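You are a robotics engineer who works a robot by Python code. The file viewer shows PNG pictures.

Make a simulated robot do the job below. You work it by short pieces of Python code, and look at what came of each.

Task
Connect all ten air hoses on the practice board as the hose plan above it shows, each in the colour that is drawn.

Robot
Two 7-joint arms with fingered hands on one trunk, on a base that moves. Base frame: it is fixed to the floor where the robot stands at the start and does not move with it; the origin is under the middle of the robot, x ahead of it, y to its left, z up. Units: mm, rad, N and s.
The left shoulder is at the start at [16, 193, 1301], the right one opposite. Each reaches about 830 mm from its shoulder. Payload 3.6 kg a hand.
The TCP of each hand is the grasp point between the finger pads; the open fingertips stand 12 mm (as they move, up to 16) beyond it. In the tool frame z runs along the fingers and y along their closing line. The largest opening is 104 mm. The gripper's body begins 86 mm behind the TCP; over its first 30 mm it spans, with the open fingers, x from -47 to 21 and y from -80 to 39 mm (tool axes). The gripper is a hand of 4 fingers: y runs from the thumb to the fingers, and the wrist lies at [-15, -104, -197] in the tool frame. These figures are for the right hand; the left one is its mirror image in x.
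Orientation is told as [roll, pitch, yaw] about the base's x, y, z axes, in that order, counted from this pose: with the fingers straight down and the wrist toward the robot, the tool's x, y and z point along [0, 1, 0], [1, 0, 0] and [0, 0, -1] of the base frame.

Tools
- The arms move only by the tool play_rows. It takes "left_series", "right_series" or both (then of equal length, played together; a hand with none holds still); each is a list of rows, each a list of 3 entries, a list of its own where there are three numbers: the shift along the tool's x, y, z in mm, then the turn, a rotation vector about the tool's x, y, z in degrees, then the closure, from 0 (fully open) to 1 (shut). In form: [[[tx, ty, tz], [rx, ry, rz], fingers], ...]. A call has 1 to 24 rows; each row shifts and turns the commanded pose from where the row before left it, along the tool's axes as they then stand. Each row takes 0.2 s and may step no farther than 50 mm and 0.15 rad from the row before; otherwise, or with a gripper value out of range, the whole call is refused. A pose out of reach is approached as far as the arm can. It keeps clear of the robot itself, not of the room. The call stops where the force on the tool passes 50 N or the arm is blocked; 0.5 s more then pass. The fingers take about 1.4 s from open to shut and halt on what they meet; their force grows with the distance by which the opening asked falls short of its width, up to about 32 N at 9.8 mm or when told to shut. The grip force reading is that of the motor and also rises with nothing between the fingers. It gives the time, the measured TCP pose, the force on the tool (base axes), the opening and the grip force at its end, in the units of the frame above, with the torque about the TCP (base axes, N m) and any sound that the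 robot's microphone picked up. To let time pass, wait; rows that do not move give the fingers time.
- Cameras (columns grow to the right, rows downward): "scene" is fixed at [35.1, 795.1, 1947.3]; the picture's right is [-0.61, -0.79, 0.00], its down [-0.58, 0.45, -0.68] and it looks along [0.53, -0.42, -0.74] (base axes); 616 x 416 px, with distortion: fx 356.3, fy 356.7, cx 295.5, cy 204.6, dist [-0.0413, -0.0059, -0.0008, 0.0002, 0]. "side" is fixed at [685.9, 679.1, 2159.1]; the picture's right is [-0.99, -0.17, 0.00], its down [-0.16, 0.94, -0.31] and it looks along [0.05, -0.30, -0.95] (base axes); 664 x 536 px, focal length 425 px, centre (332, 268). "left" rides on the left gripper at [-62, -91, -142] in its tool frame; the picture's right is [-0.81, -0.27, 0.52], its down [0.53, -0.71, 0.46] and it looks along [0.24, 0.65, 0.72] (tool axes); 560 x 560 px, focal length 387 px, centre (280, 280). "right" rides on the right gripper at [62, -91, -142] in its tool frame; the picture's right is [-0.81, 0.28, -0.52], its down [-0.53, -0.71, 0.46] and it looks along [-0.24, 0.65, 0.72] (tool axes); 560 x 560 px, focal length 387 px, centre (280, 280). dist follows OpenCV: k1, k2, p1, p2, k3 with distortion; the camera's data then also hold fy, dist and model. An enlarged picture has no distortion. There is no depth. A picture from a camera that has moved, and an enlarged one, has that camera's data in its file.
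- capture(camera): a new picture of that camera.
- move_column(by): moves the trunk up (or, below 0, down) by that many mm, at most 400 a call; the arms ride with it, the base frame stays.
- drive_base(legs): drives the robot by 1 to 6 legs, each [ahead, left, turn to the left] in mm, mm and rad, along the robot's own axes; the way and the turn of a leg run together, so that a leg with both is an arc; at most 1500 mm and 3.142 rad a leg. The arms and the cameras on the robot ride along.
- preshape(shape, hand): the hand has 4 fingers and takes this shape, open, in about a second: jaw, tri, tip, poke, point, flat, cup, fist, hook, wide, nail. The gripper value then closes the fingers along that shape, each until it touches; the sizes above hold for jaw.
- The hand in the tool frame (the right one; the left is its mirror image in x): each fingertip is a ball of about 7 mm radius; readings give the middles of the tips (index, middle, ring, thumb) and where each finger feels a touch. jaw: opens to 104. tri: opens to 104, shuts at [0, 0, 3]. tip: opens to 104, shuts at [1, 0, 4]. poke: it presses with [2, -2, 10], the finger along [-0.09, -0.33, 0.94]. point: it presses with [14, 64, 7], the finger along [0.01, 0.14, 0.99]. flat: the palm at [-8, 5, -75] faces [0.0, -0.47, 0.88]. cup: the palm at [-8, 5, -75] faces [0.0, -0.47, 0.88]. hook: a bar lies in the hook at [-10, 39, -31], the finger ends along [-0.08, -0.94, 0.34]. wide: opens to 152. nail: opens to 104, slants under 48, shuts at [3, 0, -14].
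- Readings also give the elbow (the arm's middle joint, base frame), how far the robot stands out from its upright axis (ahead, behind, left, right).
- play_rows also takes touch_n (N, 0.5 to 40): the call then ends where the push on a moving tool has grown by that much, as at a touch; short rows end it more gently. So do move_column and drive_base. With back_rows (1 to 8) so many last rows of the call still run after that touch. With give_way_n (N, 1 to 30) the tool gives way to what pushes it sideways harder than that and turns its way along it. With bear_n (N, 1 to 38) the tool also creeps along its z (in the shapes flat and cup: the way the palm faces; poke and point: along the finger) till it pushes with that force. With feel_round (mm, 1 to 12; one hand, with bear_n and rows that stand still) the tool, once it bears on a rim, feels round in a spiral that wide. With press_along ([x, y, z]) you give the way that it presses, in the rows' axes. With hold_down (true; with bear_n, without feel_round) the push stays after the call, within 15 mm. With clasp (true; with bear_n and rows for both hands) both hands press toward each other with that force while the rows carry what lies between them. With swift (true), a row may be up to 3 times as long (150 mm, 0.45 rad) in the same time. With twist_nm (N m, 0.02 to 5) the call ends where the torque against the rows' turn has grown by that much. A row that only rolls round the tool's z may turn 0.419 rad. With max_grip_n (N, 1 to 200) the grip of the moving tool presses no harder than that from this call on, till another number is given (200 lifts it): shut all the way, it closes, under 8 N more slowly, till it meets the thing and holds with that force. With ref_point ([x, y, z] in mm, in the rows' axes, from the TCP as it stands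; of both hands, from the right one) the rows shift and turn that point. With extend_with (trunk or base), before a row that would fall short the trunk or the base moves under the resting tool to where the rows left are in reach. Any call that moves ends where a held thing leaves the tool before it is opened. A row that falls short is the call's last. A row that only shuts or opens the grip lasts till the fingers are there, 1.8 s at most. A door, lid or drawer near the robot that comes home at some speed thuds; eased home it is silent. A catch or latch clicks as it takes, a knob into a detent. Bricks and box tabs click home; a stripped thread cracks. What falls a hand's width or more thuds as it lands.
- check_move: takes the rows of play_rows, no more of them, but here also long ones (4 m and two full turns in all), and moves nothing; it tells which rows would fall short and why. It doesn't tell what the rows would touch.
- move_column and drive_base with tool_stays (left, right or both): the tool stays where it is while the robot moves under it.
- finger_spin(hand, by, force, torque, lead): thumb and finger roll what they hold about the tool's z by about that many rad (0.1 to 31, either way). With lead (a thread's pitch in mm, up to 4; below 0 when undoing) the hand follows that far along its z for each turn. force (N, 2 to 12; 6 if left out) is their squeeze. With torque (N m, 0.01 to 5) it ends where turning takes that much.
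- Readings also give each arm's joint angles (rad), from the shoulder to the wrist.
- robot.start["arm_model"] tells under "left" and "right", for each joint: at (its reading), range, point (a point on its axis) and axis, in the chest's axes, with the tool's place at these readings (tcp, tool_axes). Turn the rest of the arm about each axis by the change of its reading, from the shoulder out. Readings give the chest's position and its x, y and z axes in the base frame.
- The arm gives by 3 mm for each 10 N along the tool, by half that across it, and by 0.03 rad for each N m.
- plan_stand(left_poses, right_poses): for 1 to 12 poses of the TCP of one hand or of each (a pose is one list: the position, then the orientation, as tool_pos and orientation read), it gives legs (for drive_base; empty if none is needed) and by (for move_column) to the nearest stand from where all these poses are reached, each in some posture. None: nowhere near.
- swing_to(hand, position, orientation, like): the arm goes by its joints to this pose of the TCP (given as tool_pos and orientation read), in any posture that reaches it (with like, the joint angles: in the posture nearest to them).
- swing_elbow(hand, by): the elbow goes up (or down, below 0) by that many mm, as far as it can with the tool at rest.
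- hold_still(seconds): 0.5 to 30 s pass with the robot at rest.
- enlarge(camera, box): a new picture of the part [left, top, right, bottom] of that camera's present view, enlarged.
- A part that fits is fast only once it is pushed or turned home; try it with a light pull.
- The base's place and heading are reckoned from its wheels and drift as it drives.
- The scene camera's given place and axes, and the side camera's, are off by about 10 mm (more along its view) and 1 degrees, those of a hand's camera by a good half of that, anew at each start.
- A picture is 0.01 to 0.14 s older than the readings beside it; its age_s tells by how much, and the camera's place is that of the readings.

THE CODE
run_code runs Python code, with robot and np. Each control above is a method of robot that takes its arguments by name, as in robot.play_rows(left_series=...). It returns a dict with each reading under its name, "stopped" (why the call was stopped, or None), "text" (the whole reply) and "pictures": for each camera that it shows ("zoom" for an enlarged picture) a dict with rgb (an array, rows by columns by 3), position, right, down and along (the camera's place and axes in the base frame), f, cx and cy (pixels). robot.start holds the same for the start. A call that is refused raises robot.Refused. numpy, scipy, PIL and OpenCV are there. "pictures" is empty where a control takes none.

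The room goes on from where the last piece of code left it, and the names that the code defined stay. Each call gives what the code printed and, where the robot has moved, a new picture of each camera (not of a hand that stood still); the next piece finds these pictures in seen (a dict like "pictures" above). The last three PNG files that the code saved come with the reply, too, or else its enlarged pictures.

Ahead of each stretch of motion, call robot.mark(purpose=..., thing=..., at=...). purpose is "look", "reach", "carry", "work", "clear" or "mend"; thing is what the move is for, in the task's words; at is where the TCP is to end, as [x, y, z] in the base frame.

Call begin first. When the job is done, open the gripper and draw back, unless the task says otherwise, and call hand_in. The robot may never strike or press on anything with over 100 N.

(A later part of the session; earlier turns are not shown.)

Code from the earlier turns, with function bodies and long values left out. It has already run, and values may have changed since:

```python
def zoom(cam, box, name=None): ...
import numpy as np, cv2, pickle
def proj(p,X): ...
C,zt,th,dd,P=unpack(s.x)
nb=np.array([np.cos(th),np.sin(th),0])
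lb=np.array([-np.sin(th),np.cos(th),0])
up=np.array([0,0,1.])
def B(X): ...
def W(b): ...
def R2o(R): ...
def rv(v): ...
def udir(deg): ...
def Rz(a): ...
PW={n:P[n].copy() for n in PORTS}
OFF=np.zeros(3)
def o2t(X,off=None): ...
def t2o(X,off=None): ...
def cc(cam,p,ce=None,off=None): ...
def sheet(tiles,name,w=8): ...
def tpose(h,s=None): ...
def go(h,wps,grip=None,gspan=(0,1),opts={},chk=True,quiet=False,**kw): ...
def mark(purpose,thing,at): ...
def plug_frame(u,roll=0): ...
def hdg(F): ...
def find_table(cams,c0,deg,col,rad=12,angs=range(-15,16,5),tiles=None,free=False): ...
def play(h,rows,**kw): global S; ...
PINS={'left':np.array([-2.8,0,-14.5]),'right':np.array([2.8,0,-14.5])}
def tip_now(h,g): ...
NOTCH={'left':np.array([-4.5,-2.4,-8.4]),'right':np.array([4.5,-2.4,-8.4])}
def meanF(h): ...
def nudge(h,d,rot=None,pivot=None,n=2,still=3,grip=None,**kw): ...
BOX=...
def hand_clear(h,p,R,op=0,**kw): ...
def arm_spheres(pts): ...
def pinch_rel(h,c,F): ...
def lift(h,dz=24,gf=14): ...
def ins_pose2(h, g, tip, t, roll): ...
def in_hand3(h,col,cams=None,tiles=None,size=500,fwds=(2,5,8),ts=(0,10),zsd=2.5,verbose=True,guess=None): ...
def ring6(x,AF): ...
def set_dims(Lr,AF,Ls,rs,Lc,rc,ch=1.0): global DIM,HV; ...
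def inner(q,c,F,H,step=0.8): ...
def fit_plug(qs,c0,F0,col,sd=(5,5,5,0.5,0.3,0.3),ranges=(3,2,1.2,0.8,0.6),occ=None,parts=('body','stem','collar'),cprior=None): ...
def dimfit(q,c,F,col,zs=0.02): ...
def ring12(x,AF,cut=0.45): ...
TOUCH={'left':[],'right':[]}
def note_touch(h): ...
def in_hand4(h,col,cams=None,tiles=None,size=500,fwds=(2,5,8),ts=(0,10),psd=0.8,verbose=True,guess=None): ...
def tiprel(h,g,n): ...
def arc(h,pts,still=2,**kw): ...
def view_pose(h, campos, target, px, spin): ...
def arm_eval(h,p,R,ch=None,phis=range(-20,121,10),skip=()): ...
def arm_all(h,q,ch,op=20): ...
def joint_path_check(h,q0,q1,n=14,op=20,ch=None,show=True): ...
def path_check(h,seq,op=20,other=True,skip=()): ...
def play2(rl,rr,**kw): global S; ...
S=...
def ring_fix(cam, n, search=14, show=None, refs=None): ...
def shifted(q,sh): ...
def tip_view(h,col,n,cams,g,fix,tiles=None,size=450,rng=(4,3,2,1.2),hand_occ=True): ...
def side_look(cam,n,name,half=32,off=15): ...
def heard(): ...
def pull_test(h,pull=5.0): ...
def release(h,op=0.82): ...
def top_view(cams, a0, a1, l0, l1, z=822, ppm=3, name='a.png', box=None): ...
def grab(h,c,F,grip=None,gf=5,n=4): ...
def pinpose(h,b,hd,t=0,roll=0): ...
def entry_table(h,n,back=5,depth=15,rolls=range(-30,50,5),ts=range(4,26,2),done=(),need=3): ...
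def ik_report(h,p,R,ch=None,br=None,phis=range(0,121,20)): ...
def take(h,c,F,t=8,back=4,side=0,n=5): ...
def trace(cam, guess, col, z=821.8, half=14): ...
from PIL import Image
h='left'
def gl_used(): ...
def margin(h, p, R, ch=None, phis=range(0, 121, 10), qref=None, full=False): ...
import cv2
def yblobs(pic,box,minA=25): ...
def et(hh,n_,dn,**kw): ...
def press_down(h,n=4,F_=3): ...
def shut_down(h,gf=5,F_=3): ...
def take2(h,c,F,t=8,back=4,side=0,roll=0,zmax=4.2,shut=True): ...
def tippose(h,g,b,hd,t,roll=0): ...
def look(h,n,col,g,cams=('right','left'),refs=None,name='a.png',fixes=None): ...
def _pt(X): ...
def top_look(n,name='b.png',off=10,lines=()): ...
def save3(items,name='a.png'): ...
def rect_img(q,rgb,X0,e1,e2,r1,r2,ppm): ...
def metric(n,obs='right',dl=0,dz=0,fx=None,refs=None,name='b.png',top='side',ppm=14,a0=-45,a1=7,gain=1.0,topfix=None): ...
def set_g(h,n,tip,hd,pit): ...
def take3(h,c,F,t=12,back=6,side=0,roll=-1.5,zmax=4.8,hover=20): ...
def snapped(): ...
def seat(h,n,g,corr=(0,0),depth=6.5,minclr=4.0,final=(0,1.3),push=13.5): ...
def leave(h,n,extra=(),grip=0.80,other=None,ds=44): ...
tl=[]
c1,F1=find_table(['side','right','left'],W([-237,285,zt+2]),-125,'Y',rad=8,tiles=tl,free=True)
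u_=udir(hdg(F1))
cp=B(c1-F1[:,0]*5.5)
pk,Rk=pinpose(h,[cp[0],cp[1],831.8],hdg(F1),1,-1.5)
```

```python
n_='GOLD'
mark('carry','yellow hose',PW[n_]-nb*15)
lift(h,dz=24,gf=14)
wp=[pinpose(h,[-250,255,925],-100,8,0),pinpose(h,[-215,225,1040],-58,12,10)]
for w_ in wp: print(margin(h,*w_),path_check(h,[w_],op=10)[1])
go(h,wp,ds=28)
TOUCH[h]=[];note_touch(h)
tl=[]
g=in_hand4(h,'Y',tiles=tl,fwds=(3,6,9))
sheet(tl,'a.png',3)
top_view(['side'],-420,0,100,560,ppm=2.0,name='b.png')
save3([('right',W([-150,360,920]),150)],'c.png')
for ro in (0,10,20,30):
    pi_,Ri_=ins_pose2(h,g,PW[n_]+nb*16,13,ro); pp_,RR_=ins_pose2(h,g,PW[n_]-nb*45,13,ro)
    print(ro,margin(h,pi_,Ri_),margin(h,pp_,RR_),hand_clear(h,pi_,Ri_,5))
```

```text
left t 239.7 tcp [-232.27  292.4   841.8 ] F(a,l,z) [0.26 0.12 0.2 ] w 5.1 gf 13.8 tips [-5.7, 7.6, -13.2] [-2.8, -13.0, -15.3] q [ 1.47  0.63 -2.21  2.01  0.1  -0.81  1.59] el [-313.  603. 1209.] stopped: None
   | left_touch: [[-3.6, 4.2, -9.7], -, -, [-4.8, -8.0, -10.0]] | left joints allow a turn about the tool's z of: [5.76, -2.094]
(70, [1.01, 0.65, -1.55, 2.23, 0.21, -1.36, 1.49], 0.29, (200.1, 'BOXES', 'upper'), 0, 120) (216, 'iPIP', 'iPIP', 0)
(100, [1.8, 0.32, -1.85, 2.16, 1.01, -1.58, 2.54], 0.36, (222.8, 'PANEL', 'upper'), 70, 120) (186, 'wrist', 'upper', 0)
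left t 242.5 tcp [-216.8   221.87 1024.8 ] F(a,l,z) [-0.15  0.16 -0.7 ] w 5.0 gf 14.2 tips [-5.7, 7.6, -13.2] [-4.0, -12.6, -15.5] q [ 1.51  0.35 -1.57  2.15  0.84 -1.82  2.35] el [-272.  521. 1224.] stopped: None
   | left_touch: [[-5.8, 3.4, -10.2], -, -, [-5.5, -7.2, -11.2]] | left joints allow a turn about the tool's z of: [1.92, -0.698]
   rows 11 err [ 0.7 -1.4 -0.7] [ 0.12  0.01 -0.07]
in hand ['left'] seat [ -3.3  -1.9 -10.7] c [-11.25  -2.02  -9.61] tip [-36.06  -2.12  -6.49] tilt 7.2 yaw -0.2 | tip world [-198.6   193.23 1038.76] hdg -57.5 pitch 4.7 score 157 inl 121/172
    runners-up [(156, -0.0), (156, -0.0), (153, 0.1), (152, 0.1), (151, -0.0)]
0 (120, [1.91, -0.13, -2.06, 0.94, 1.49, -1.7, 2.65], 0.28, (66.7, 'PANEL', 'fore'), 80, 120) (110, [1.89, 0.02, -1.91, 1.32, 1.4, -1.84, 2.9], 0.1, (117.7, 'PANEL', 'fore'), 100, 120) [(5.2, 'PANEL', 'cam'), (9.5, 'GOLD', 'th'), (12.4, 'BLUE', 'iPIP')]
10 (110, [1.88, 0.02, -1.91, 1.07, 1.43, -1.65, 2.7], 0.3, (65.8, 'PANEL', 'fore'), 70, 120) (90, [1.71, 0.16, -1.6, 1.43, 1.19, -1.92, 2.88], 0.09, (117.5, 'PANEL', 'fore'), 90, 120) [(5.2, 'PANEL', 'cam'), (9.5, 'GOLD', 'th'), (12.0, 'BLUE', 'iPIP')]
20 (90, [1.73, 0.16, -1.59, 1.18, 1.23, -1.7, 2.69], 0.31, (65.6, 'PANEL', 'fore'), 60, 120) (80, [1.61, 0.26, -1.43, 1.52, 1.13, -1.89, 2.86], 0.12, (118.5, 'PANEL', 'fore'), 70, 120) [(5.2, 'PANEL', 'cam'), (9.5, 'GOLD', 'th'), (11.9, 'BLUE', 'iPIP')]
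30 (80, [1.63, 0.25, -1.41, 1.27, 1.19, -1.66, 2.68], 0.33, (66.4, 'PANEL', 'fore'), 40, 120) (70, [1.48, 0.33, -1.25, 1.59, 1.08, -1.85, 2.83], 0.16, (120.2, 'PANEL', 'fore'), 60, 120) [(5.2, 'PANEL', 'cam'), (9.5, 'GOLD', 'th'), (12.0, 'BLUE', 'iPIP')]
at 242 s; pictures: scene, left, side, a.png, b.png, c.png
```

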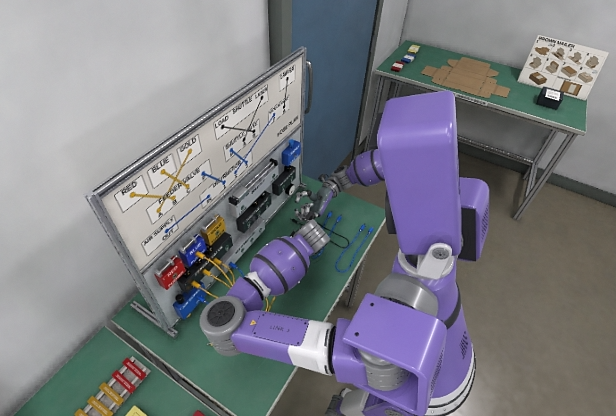

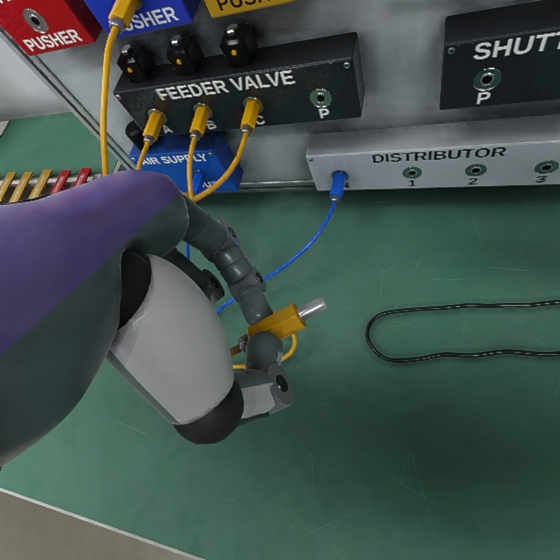

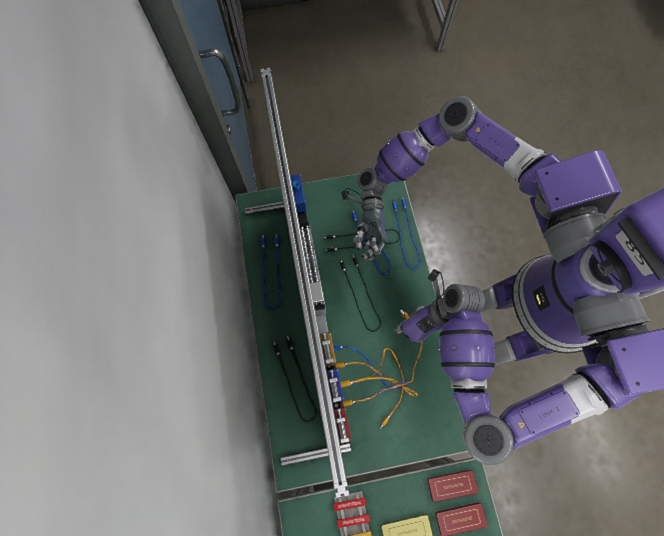

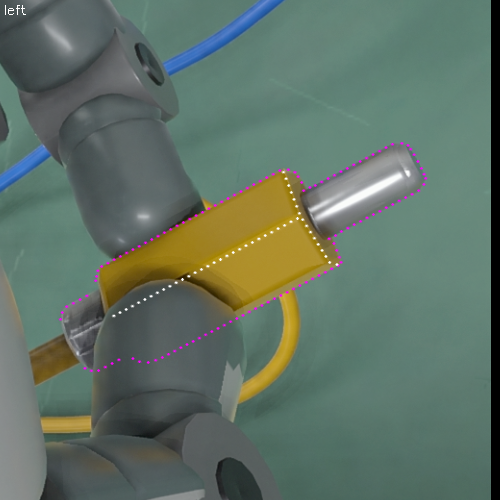

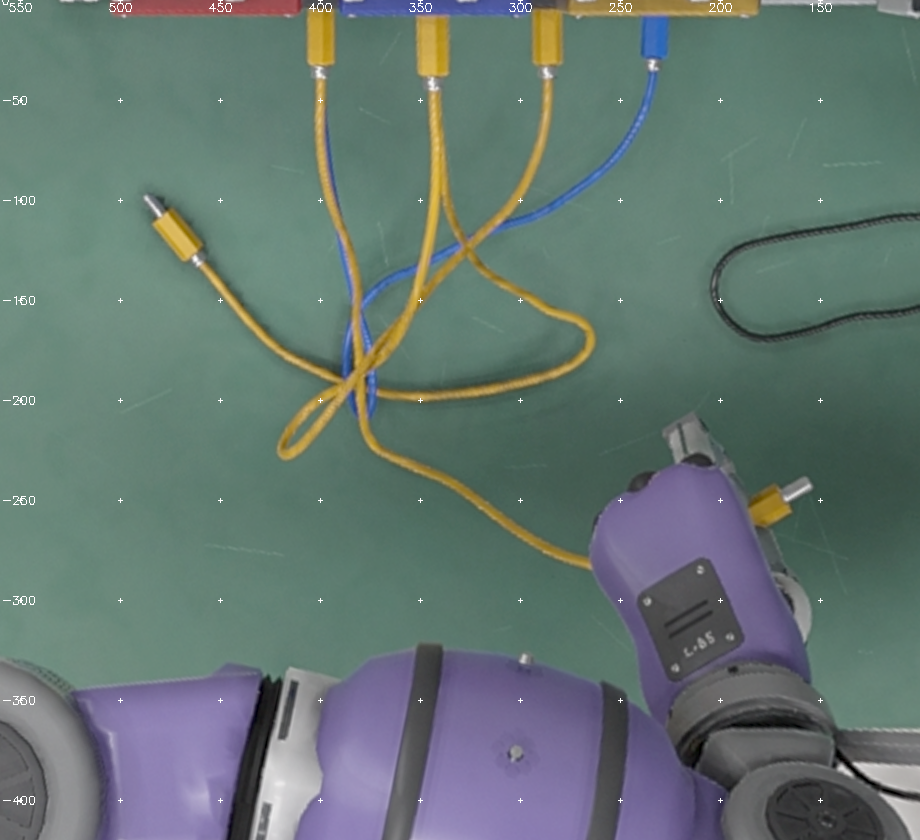

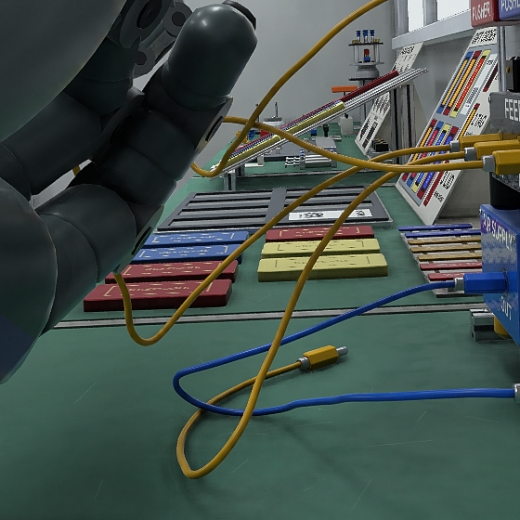

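```python
TR=(12,20)
pp,RR=ins_pose2(h,g,PW[n_]-nb*14+up*2.0,*TR)
wp=[(pp-nb*45+up*0-lb*12,rv(up*np.radians(-12))@RR),(pp,RR)]
for w_ in wp: print(margin(h,*w_),hand_clear(h,*w_,8)[0],path_check(h,[w_],op=10)[1])
go(h,wp,ds=30)
TOUCH[h]=[]; note_touch(h)
print('by pose',tiprel(h,g,n_))
fx=metric(n_,refs=['GOLD'],name='a.png',ppm=18)
```

```text
(90, [1.73, 0.29, -1.59, 1.6, 1.25, -1.74, 2.75], 0.25, (132.4, 'PANEL', 'fore'), 70, 120) (59.6, 'plugBLUE', 'iPIP') (190, 'thIP', 'iDIP', 0)
(90, [1.73, 0.21, -1.59, 1.34, 1.26, -1.74, 2.78], 0.22, (88.8, 'PANEL', 'fore'), 70, 120) (28.2, 'plugBLUE', 'iPIP') (214, 'thIP', 'iDIP', 0)
left t 244.8 tcp [ -46.96  261.61 1066.2 ] F(a,l,z) [-0.    0.85  0.1 ] w 4.6 gf 13.9 tips [-3.8, 7.9, -13.4] [-4.9, -12.3, -14.9] q [ 1.58  0.2  -1.36  1.33  1.06 -1.88  2.71] el [-257.  475. 1252.] stopped: None
   | left_touch: [[-3.8, 3.7, -10.2], -, -, [-3.2, -7.0, -10.9]] | left joints allow a turn about the tool's z of: [6.283, -0.524]
   rows 10 err [ 0.9  0.2 -0.2] [ 0.03 -0.1  -0.21]
by pose [-13.05  -0.24   1.87]
ring fix right [('GOLD', 84)] [ 0.02 -0.17  1.32]
at 245 s; pictures: scene, left, side, a.png
```

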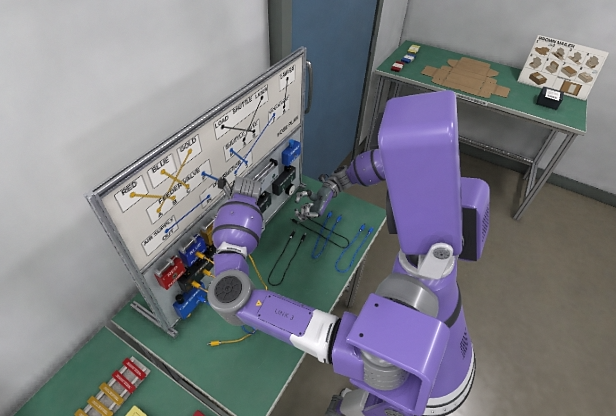

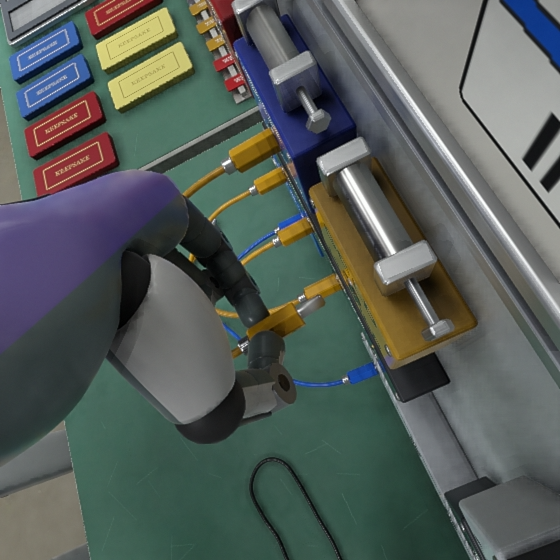

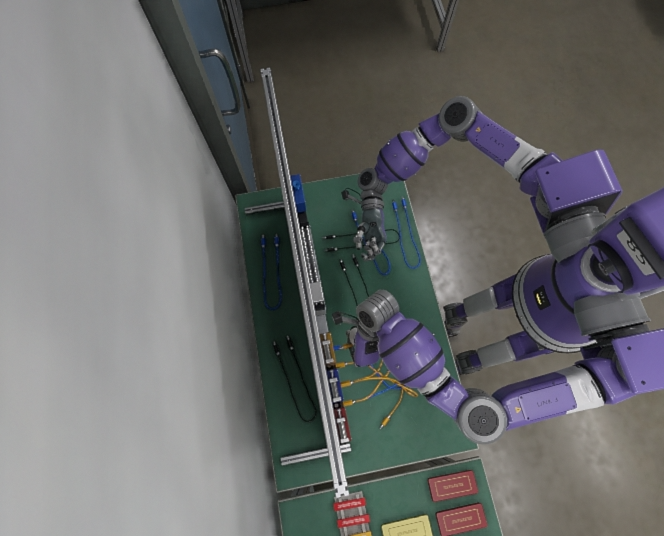

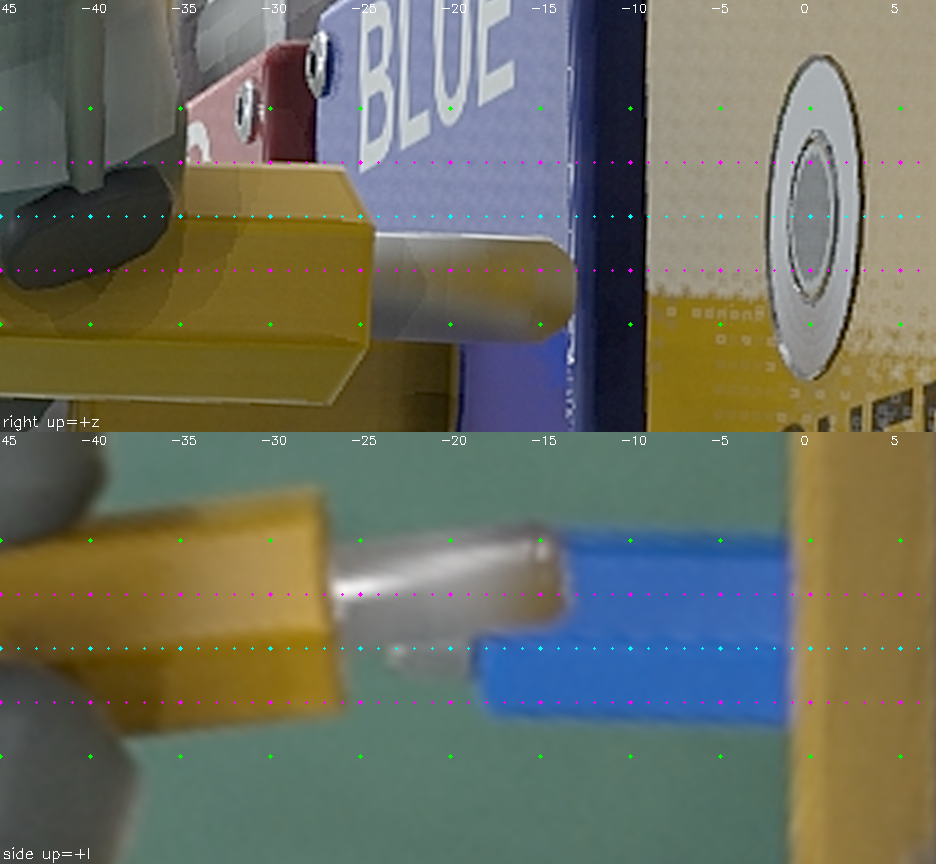

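```python
g=set_g(h,n_,[-13.5,4.2,-3.5],5.5,-1)
mark('work','yellow hose',tpose(h)[0]+nb*28)
nudge(h,[10,-3.9,3.2],rot=[0,-0.5,-4.5],pivot=tip_now(h,g),n=3,still=2)
print('by pose',tiprel(h,g,n_))
fx=metric(n_,fx=None,refs=['GOLD','LOAD'],name='a.png',ppm=18)
```

```text
moved [ 9.32 -1.34  3.2 ] F [-0.32 -0.25 -0.43] gf 14.0 w 4.7 tips [-3.8, 7.9, -13.4] [-4.9, -12.3, -14.9]  []
by pose [-3.78  0.19 -0.06]
ring fix right [('GOLD', 79), ('LOAD', 82)] [-0.05 -0.02  1.43]
at 246 s; pictures: scene, left, side, a.png
```

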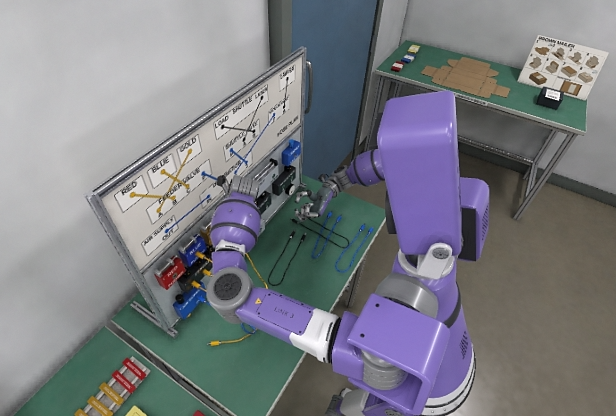

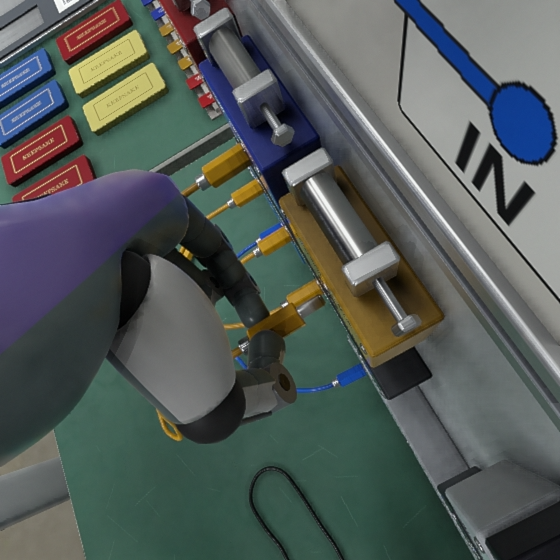

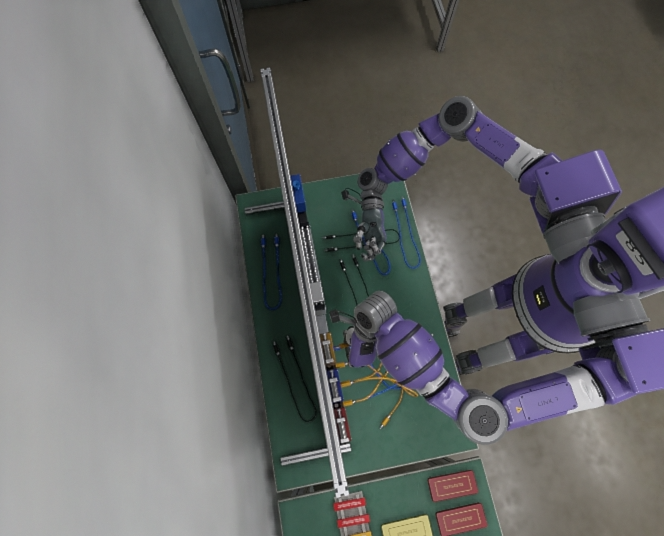

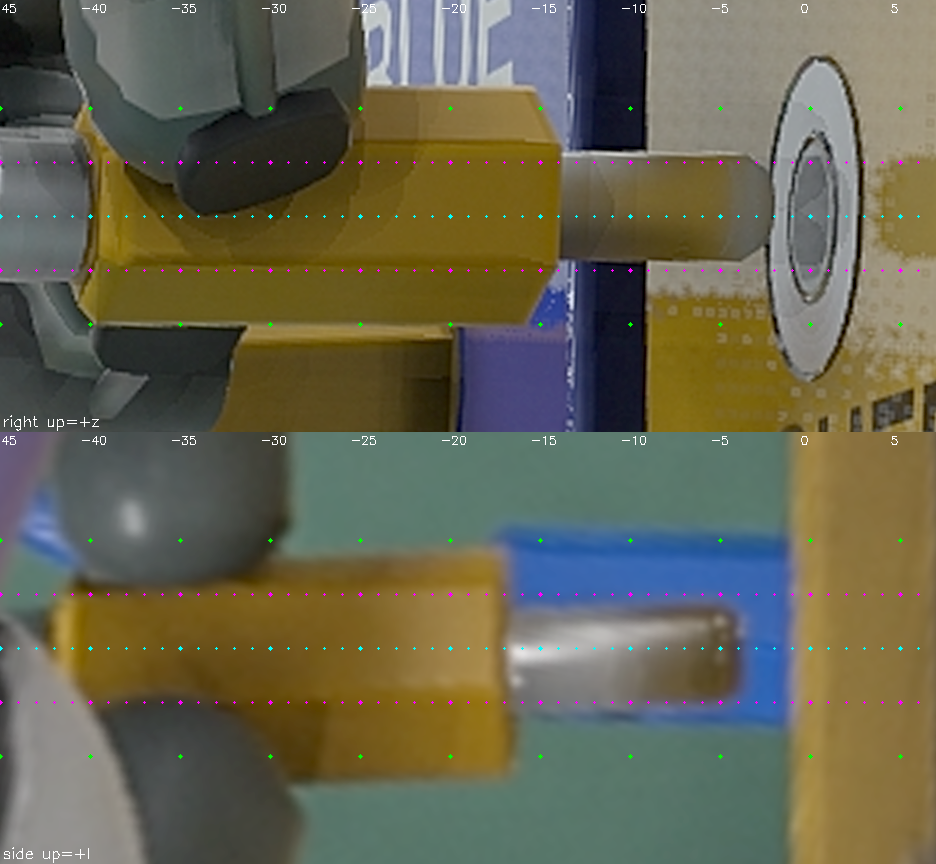

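```python
g=set_g(h,n_,[-3.7,-0.3,0.5],1.5,0)
ok=seat(h,n_,g,corr=(0.2,-0.4),final=(0.3,0.3))
print(ok)
fx=metric(n_,refs=['LOAD'],name='a.png',ppm=14)
top_view(['side'],-300,0,300,600,ppm=2.5,name='b.png')
```

```text
moved [ 7.24 -0.03 -1.2 ] F [-3.49  1.33 -0.96] gf 13.7 w 4.6 tips [-3.8, 7.9, -13.4] [-4.9, -12.3, -14.9]  []
entered by pose [ 3.57 -0.3  -0.79] stopped None
NOT IN
False
ring fix right [('LOAD', 82)] [-0.13 -0.19  1.38]
at 247 s; pictures: scene, left, side, a.png, b.png
```

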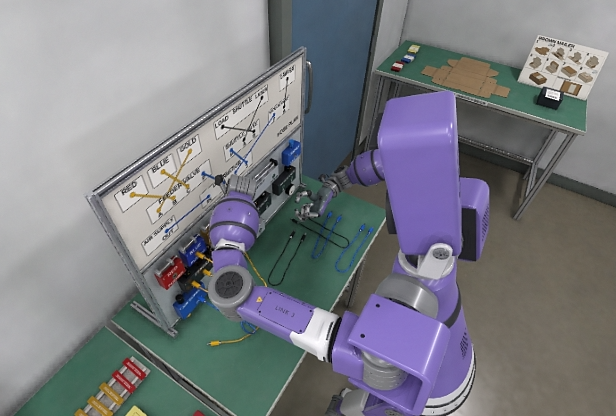

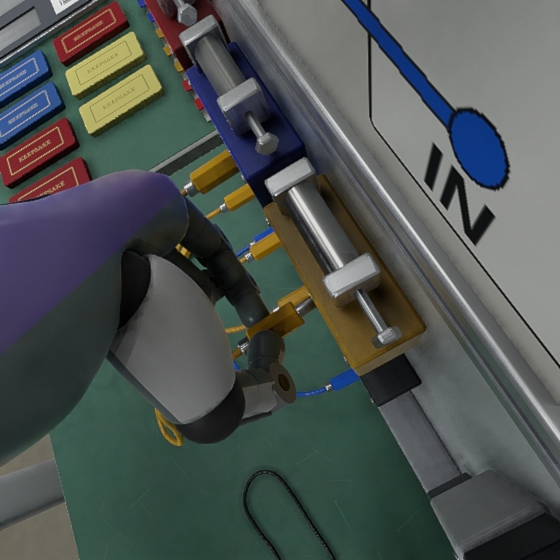

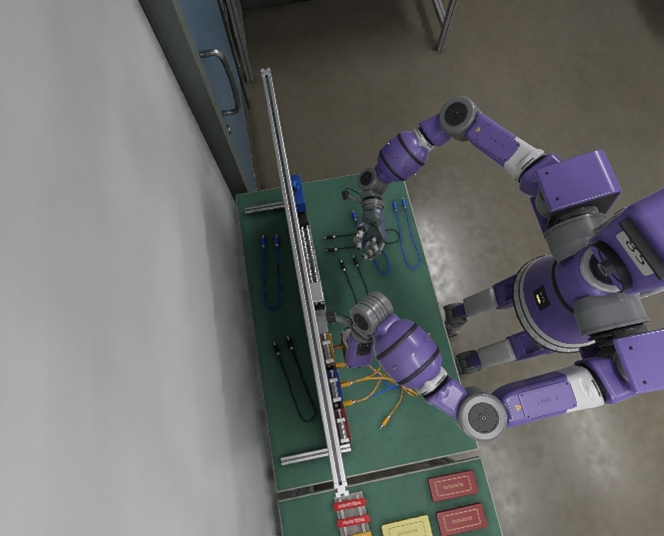

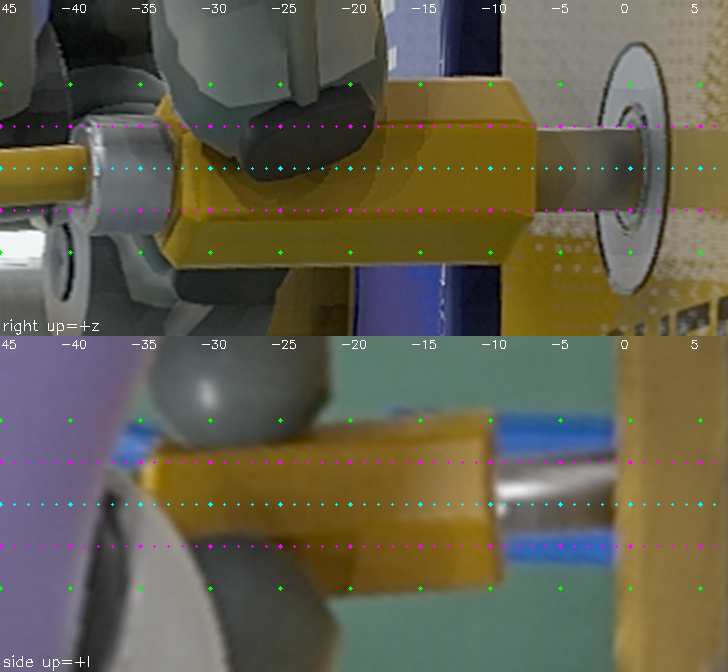

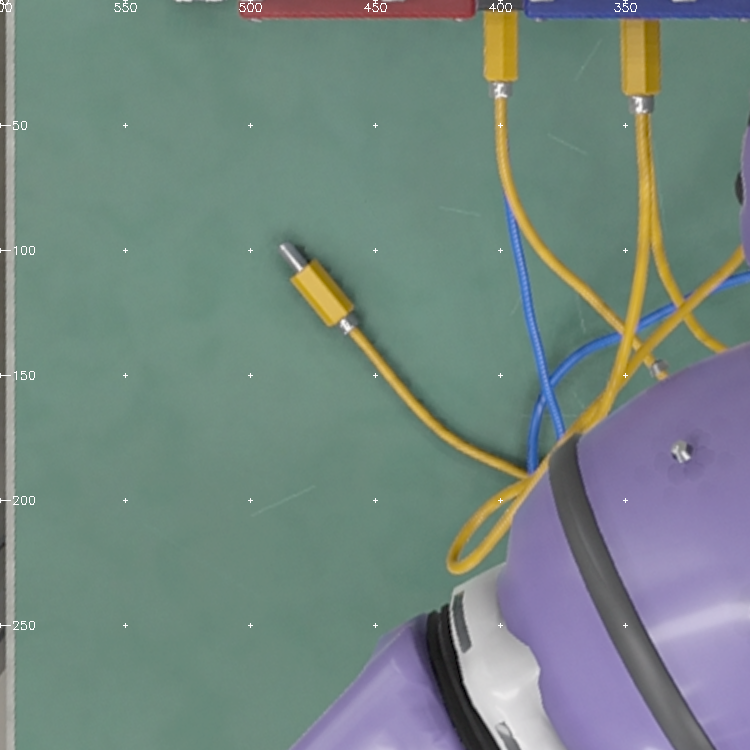

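```python
def home(h,n,g,final=(0,1.0),push=13.5,minclr=4.0,yaw=0):
    t_=tiprel(h,g,n); p,R=tpose(h)
    rem=17-t_[0]
    for dt in np.arange(0,-6.1,-0.5):
        R2=rv(lb*np.radians(dt))@R
        cl=[c for c in hand_clear(h,p+nb*rem+up*1,R2,5,top=8) if c[2] in('cam','brk','wrist','flange')]
        if not cl or cl[0][0]>=minclr: break
    print('lean',dt,cl[:2])
    nudge(h,[push+6-t_[0],final[0],final[1]],rot=[0,dt,yaw],pivot=p+R@NOTCH[h],n=5,still=2,max_grip_n=32)
    print('by pose',tiprel(h,g,n),hand_clear(h,*tpose(h),4))
    return snapped()
def seat(h,n,g,corr=(0,0),depth=7.5,**kw):
    a0=tiprel(h,g,n)[0]
    nudge(h,[depth-a0,corr[0],corr[1]],n=3,still=2,touch_n=10)
    t_=tiprel(h,g,n); F_=meanF(h)
    print('entered by pose',t_,'stopped',S['stopped'])
    if S['stopped'] or t_[0]<3.5 or -F_[0]>7.5:
        print('NOT IN'); return False
    return home(h,n,g,**kw)
ok=home(h,n_,g,final=(1.6,0.3)); print(ok)
fx=metric(n_,refs=['LOAD'],name='a.png',ppm=14)
```

```text
lean 0.0 [(5.9, 'PANEL', 'cam')]
moved [10.01  2.25  0.4 ] F [-16.14   2.8    0.62] gf 31.9 w 3.7 tips [-4.0, 8.6, -13.2] [-2.8, -11.1, -14.9]  ['heard: snap']
by pose [13.62  1.84 -0.48] [(9.0, 'PANEL', 'cam'), (9.5, 'BLUE', 'iPIP'), (10.3, 'GOLD', 'palm')]
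True
ring fix right [('LOAD', 83)] [ 0.58 -0.42  1.01]
at 249 s; pictures: scene, left, side, a.png
```

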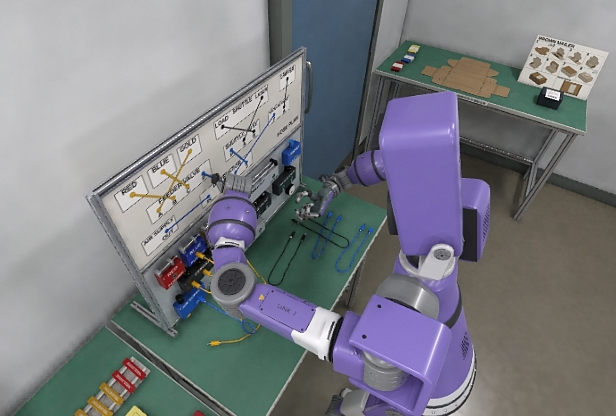

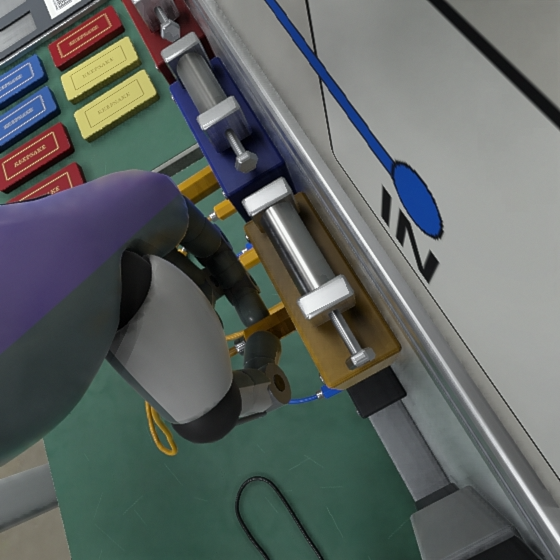

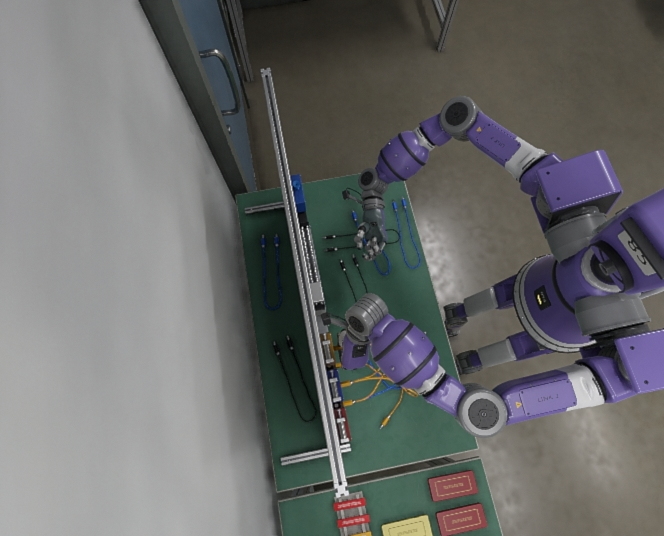

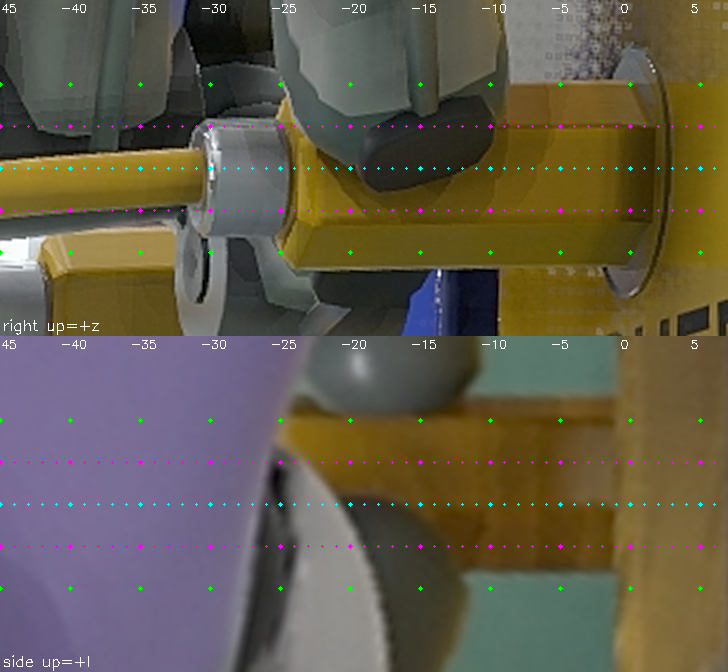

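```python
print(robot.start['text'][:1800])
for k,v in BOX.items(): print(k,v)
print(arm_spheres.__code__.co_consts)
```

```text
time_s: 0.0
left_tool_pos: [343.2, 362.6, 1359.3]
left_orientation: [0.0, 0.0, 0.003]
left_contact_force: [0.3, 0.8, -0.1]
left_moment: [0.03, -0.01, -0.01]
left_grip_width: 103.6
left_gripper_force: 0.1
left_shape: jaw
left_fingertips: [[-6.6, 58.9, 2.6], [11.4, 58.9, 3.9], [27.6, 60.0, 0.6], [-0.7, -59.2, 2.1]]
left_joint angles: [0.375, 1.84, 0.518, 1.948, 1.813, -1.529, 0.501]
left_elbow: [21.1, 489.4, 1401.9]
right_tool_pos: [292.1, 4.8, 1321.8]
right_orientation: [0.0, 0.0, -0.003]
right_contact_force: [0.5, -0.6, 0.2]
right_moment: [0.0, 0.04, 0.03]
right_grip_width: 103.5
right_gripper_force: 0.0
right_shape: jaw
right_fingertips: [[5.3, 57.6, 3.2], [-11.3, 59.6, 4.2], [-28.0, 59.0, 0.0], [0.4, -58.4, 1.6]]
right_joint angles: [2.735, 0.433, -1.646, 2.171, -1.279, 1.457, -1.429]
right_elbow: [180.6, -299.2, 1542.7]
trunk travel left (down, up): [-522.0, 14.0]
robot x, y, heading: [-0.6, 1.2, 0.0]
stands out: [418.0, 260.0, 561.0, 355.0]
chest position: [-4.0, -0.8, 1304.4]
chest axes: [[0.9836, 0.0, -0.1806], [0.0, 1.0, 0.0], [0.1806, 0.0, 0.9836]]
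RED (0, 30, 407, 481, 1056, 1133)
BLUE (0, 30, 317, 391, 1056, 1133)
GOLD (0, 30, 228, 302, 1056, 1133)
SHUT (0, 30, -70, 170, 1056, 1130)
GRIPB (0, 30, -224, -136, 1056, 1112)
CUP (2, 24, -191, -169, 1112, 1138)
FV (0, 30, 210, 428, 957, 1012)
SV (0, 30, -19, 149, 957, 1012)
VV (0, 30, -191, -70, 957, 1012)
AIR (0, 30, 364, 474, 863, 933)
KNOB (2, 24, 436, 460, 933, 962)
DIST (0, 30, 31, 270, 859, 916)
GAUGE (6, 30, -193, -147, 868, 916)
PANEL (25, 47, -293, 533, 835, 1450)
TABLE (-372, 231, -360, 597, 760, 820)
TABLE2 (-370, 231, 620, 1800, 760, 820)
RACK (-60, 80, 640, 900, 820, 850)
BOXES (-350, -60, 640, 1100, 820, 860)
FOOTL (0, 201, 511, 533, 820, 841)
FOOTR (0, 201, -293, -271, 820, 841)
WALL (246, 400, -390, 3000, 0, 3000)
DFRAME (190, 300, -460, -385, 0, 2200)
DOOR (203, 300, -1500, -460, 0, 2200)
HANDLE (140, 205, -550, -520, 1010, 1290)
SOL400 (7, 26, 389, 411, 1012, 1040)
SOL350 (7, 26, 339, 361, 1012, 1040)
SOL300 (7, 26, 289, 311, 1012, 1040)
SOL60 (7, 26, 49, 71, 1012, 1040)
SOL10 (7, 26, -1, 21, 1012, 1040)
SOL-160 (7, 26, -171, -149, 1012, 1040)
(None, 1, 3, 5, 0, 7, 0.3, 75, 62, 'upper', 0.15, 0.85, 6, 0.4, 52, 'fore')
at 249 s; pictures: none, as the robot has not moved
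```

```python
top_view(['side'],-60,300,120,800,ppm=1.8,name='a.png')
zoom('scene',[60,150,300,410],'b.png')
zoom('scene',[220,200,470,416],'c.png')
```

```text
at 249 s; pictures: a.png, b.png, c.png
```

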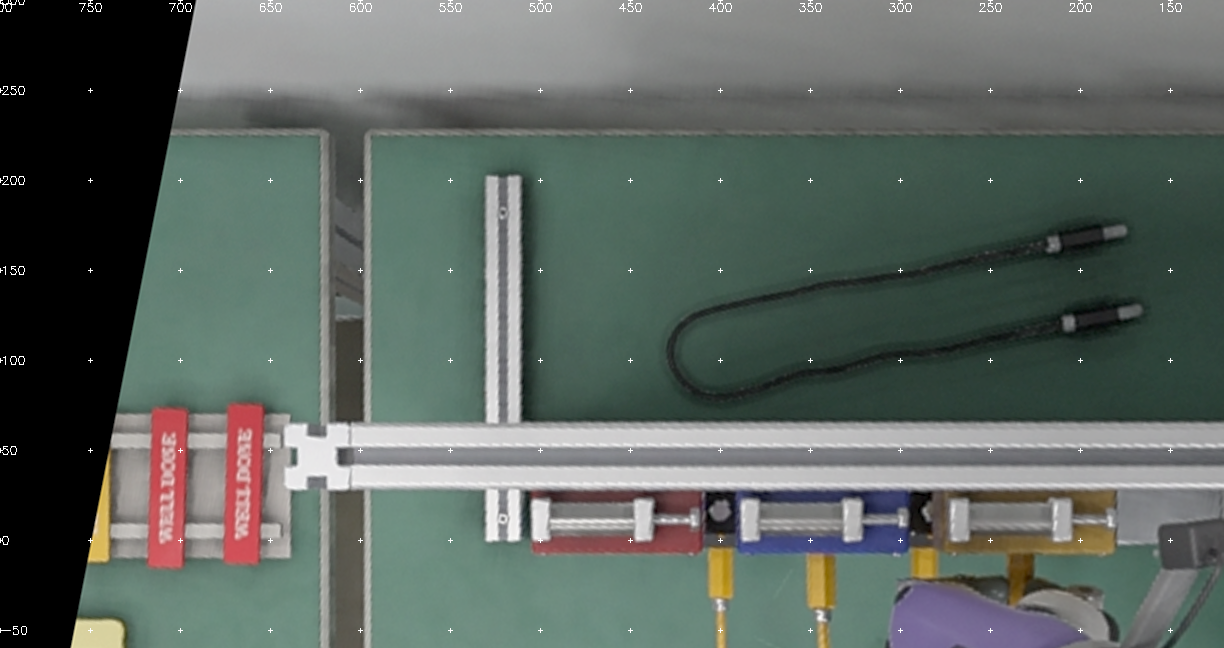

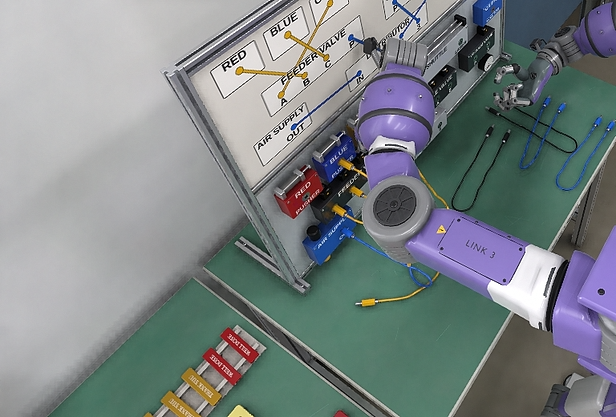

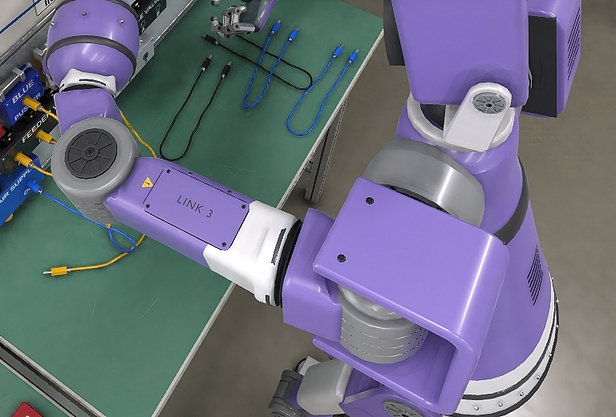

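```python
def toodo(p,R):
    po=t2o(p); Ro=Rz(-OFF[2])@R
    return list(map(float,po))+list(map(float,R2o(Ro)))
print(toodo(*tpose('left')),S['left_tool_pos'],S['left_orientation'])
def ps_(lp=None,rp=None):
    kw={}
    if lp: kw['left_poses']=[toodo(*x) for x in lp]
    if rp: kw['right_poses']=[toodo(*x) for x in rp]
    r=robot.plan_stand(**kw)
    print(r['text'][:400])
    return r
print(S['robot x, y, heading'])
r_=ps_(lp=[pinpose('left',[117,424,828],150,0,0)])
print({k:v for k,v in r_.items() if k not in('text','pictures')})
r_=ps_(lp=[pinpose('left',[94,425,828],-140,20,0)])
r_=ps_(lp=[pinpose('left',[200,424,828],150,0,0)])
r_=ps_(lp=[pinpose('left',[300,424,828],150,0,0)])
r_=ps_(rp=[pinpose('right',[-117,471,828],38,12,0)])
```

```text
[689.7000000000002, 535.7, 1068.6, -0.21100000000000008, 0.3460000000000001, 1.8459999999999999] [689.7, 535.7, 1068.6] [-0.211, 0.346, 1.846]
[164.4, 325.5, 0.357]
legs: [[225.0, 0.0, 0.0], [0.0, 0.0, -0.262]]
by: -100.0
{'stopped': None, 'legs': [[225.0, 0.0, 0.0], [0.0, 0.0, -0.262]], 'by': -100.0}
legs: [[150.0, 0.0, 0.0]]
by: -200.0
legs: [[225.0, 0.0, 0.0], [0.0, 0.0, -0.262]]
by: -100.0
legs: None
by: None
legs: [[0.0, 150.0, 0.0]]
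by: -100.0
at 249 s; pictures: scene, side
```

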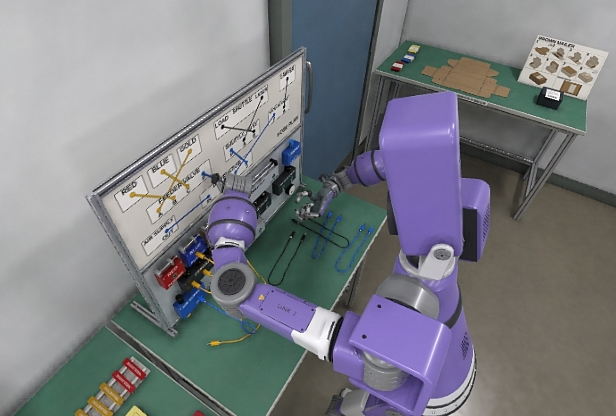

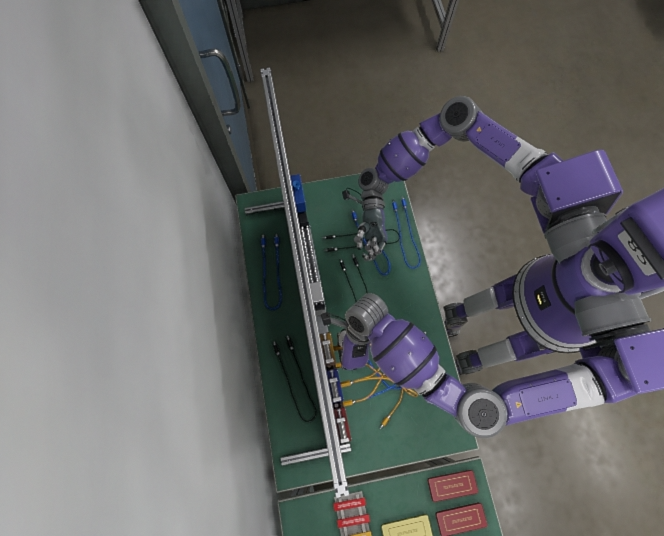

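```python
bx,by,bh=S['robot x, y, heading']
Xb=o2t(np.array([bx,by,0.])); print(B(Xb))
def overlay(cam,box,name,rings):
    z_=robot.enlarge(camera=cam,box=box)['pictures']['zoom']; q=cc(cam,z_)
    k=1.6; im=cv2.resize(z_['rgb'],None,fx=k,fy=k,interpolation=cv2.INTER_CUBIC)
    for (z,r,col) in rings:
        pts=np.array([proj(q,Xb+np.array([r*np.cos(t),r*np.sin(t),z])) for t in np.linspace(0,2*np.pi,73)])*k
        cv2.polylines(im,[pts.astype(np.int32)],False,col,1,cv2.LINE_AA)
        cv2.putText(im,f'z{z} r{r}',tuple(pts[14].astype(int).tolist()),0,0.45,col,1)
    Image.fromarray(im).save(name)
rings=[(0,260,(255,255,0)),(300,260,(0,255,255)),(500,200,(0,255,0)),(790,130,(255,0,0)),(1000,100,(255,255,255))]
overlay('side',[400,130,664,460],'a.png',rings)
overlay('scene',[280,150,540,416],'b.png',rings)
```

```text
[-586.01  248.79    0.  ]
at 249 s; pictures: a.png, b.png
```

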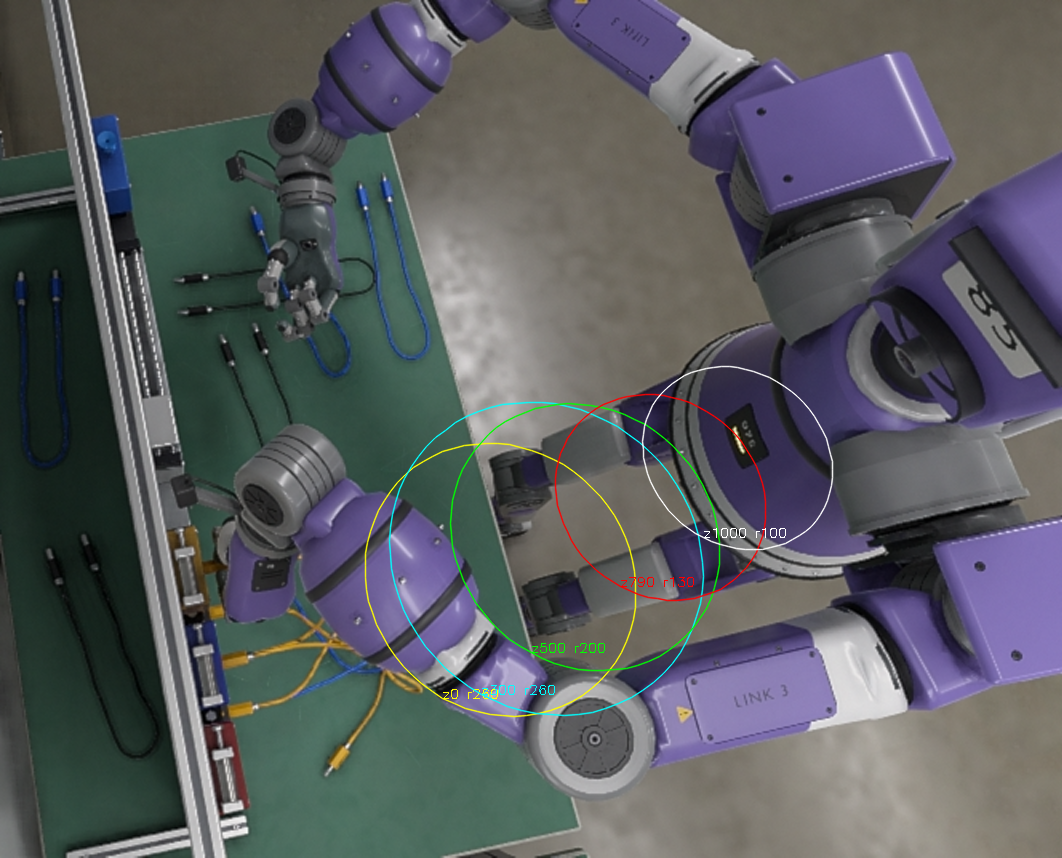

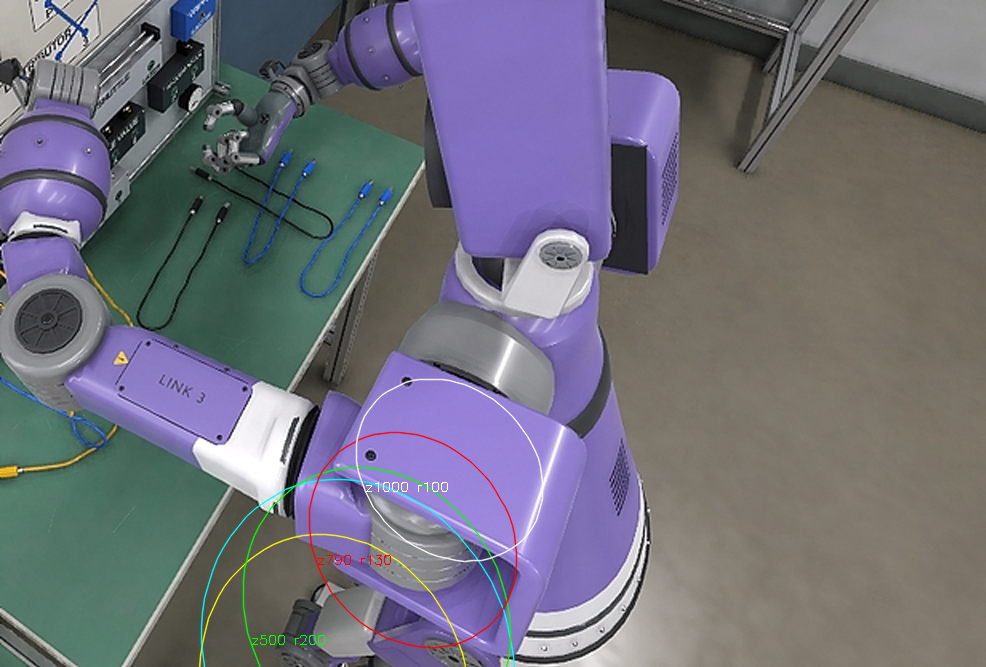

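```python
chp=o2t(np.array(S['chest position'])); chA=Rz(OFF[2])@np.array(S['chest axes']).T
def overlay2(cam,box,name,rings,lines=()):
    z_=robot.enlarge(camera=cam,box=box)['pictures']['zoom']; q=cc(cam,z_)
    k=1.6; im=cv2.resize(z_['rgb'],None,fx=k,fy=k,interpolation=cv2.INTER_CUBIC)
    for (d,r,col) in rings:
        pts=np.array([proj(q,chp+chA@np.array([r*np.cos(t),r*np.sin(t),-d])) for t in np.linspace(0,2*np.pi,73)])*k
        cv2.polylines(im,[pts.astype(np.int32)],False,col,1,cv2.LINE_AA)
        cv2.putText(im,f'd{d} r{r}',tuple(pts[14].astype(int).tolist()),0,0.45,col,1)
    for (x,y,z) in lines:
        pt=np.array(proj(q,Xb+Rz(bh+OFF[2])@np.array([x,y,z])))*k
        cv2.circle(im,tuple(pt.astype(int).tolist()),3,(255,255,0),-1); cv2.putText(im,f'{x},{z}',tuple(pt.astype(int).tolist()),0,0.4,(255,255,0),1)
    Image.fromarray(im).save(name)
rings=[(300,120,(255,255,0)),(400,150,(0,255,255)),(500,170,(0,255,0))]
pts=[(0,y,z) for y in(-110,110) for z in(0,100,200)]+[(-100,y,z) for y in(-110,110) for z in(400,600)]
overlay2('side',[400,130,664,460],'a.png',rings,pts)
overlay2('scene',[280,150,540,416],'b.png',rings,pts)
```

```text
at 249 s; pictures: a.png, b.png
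```

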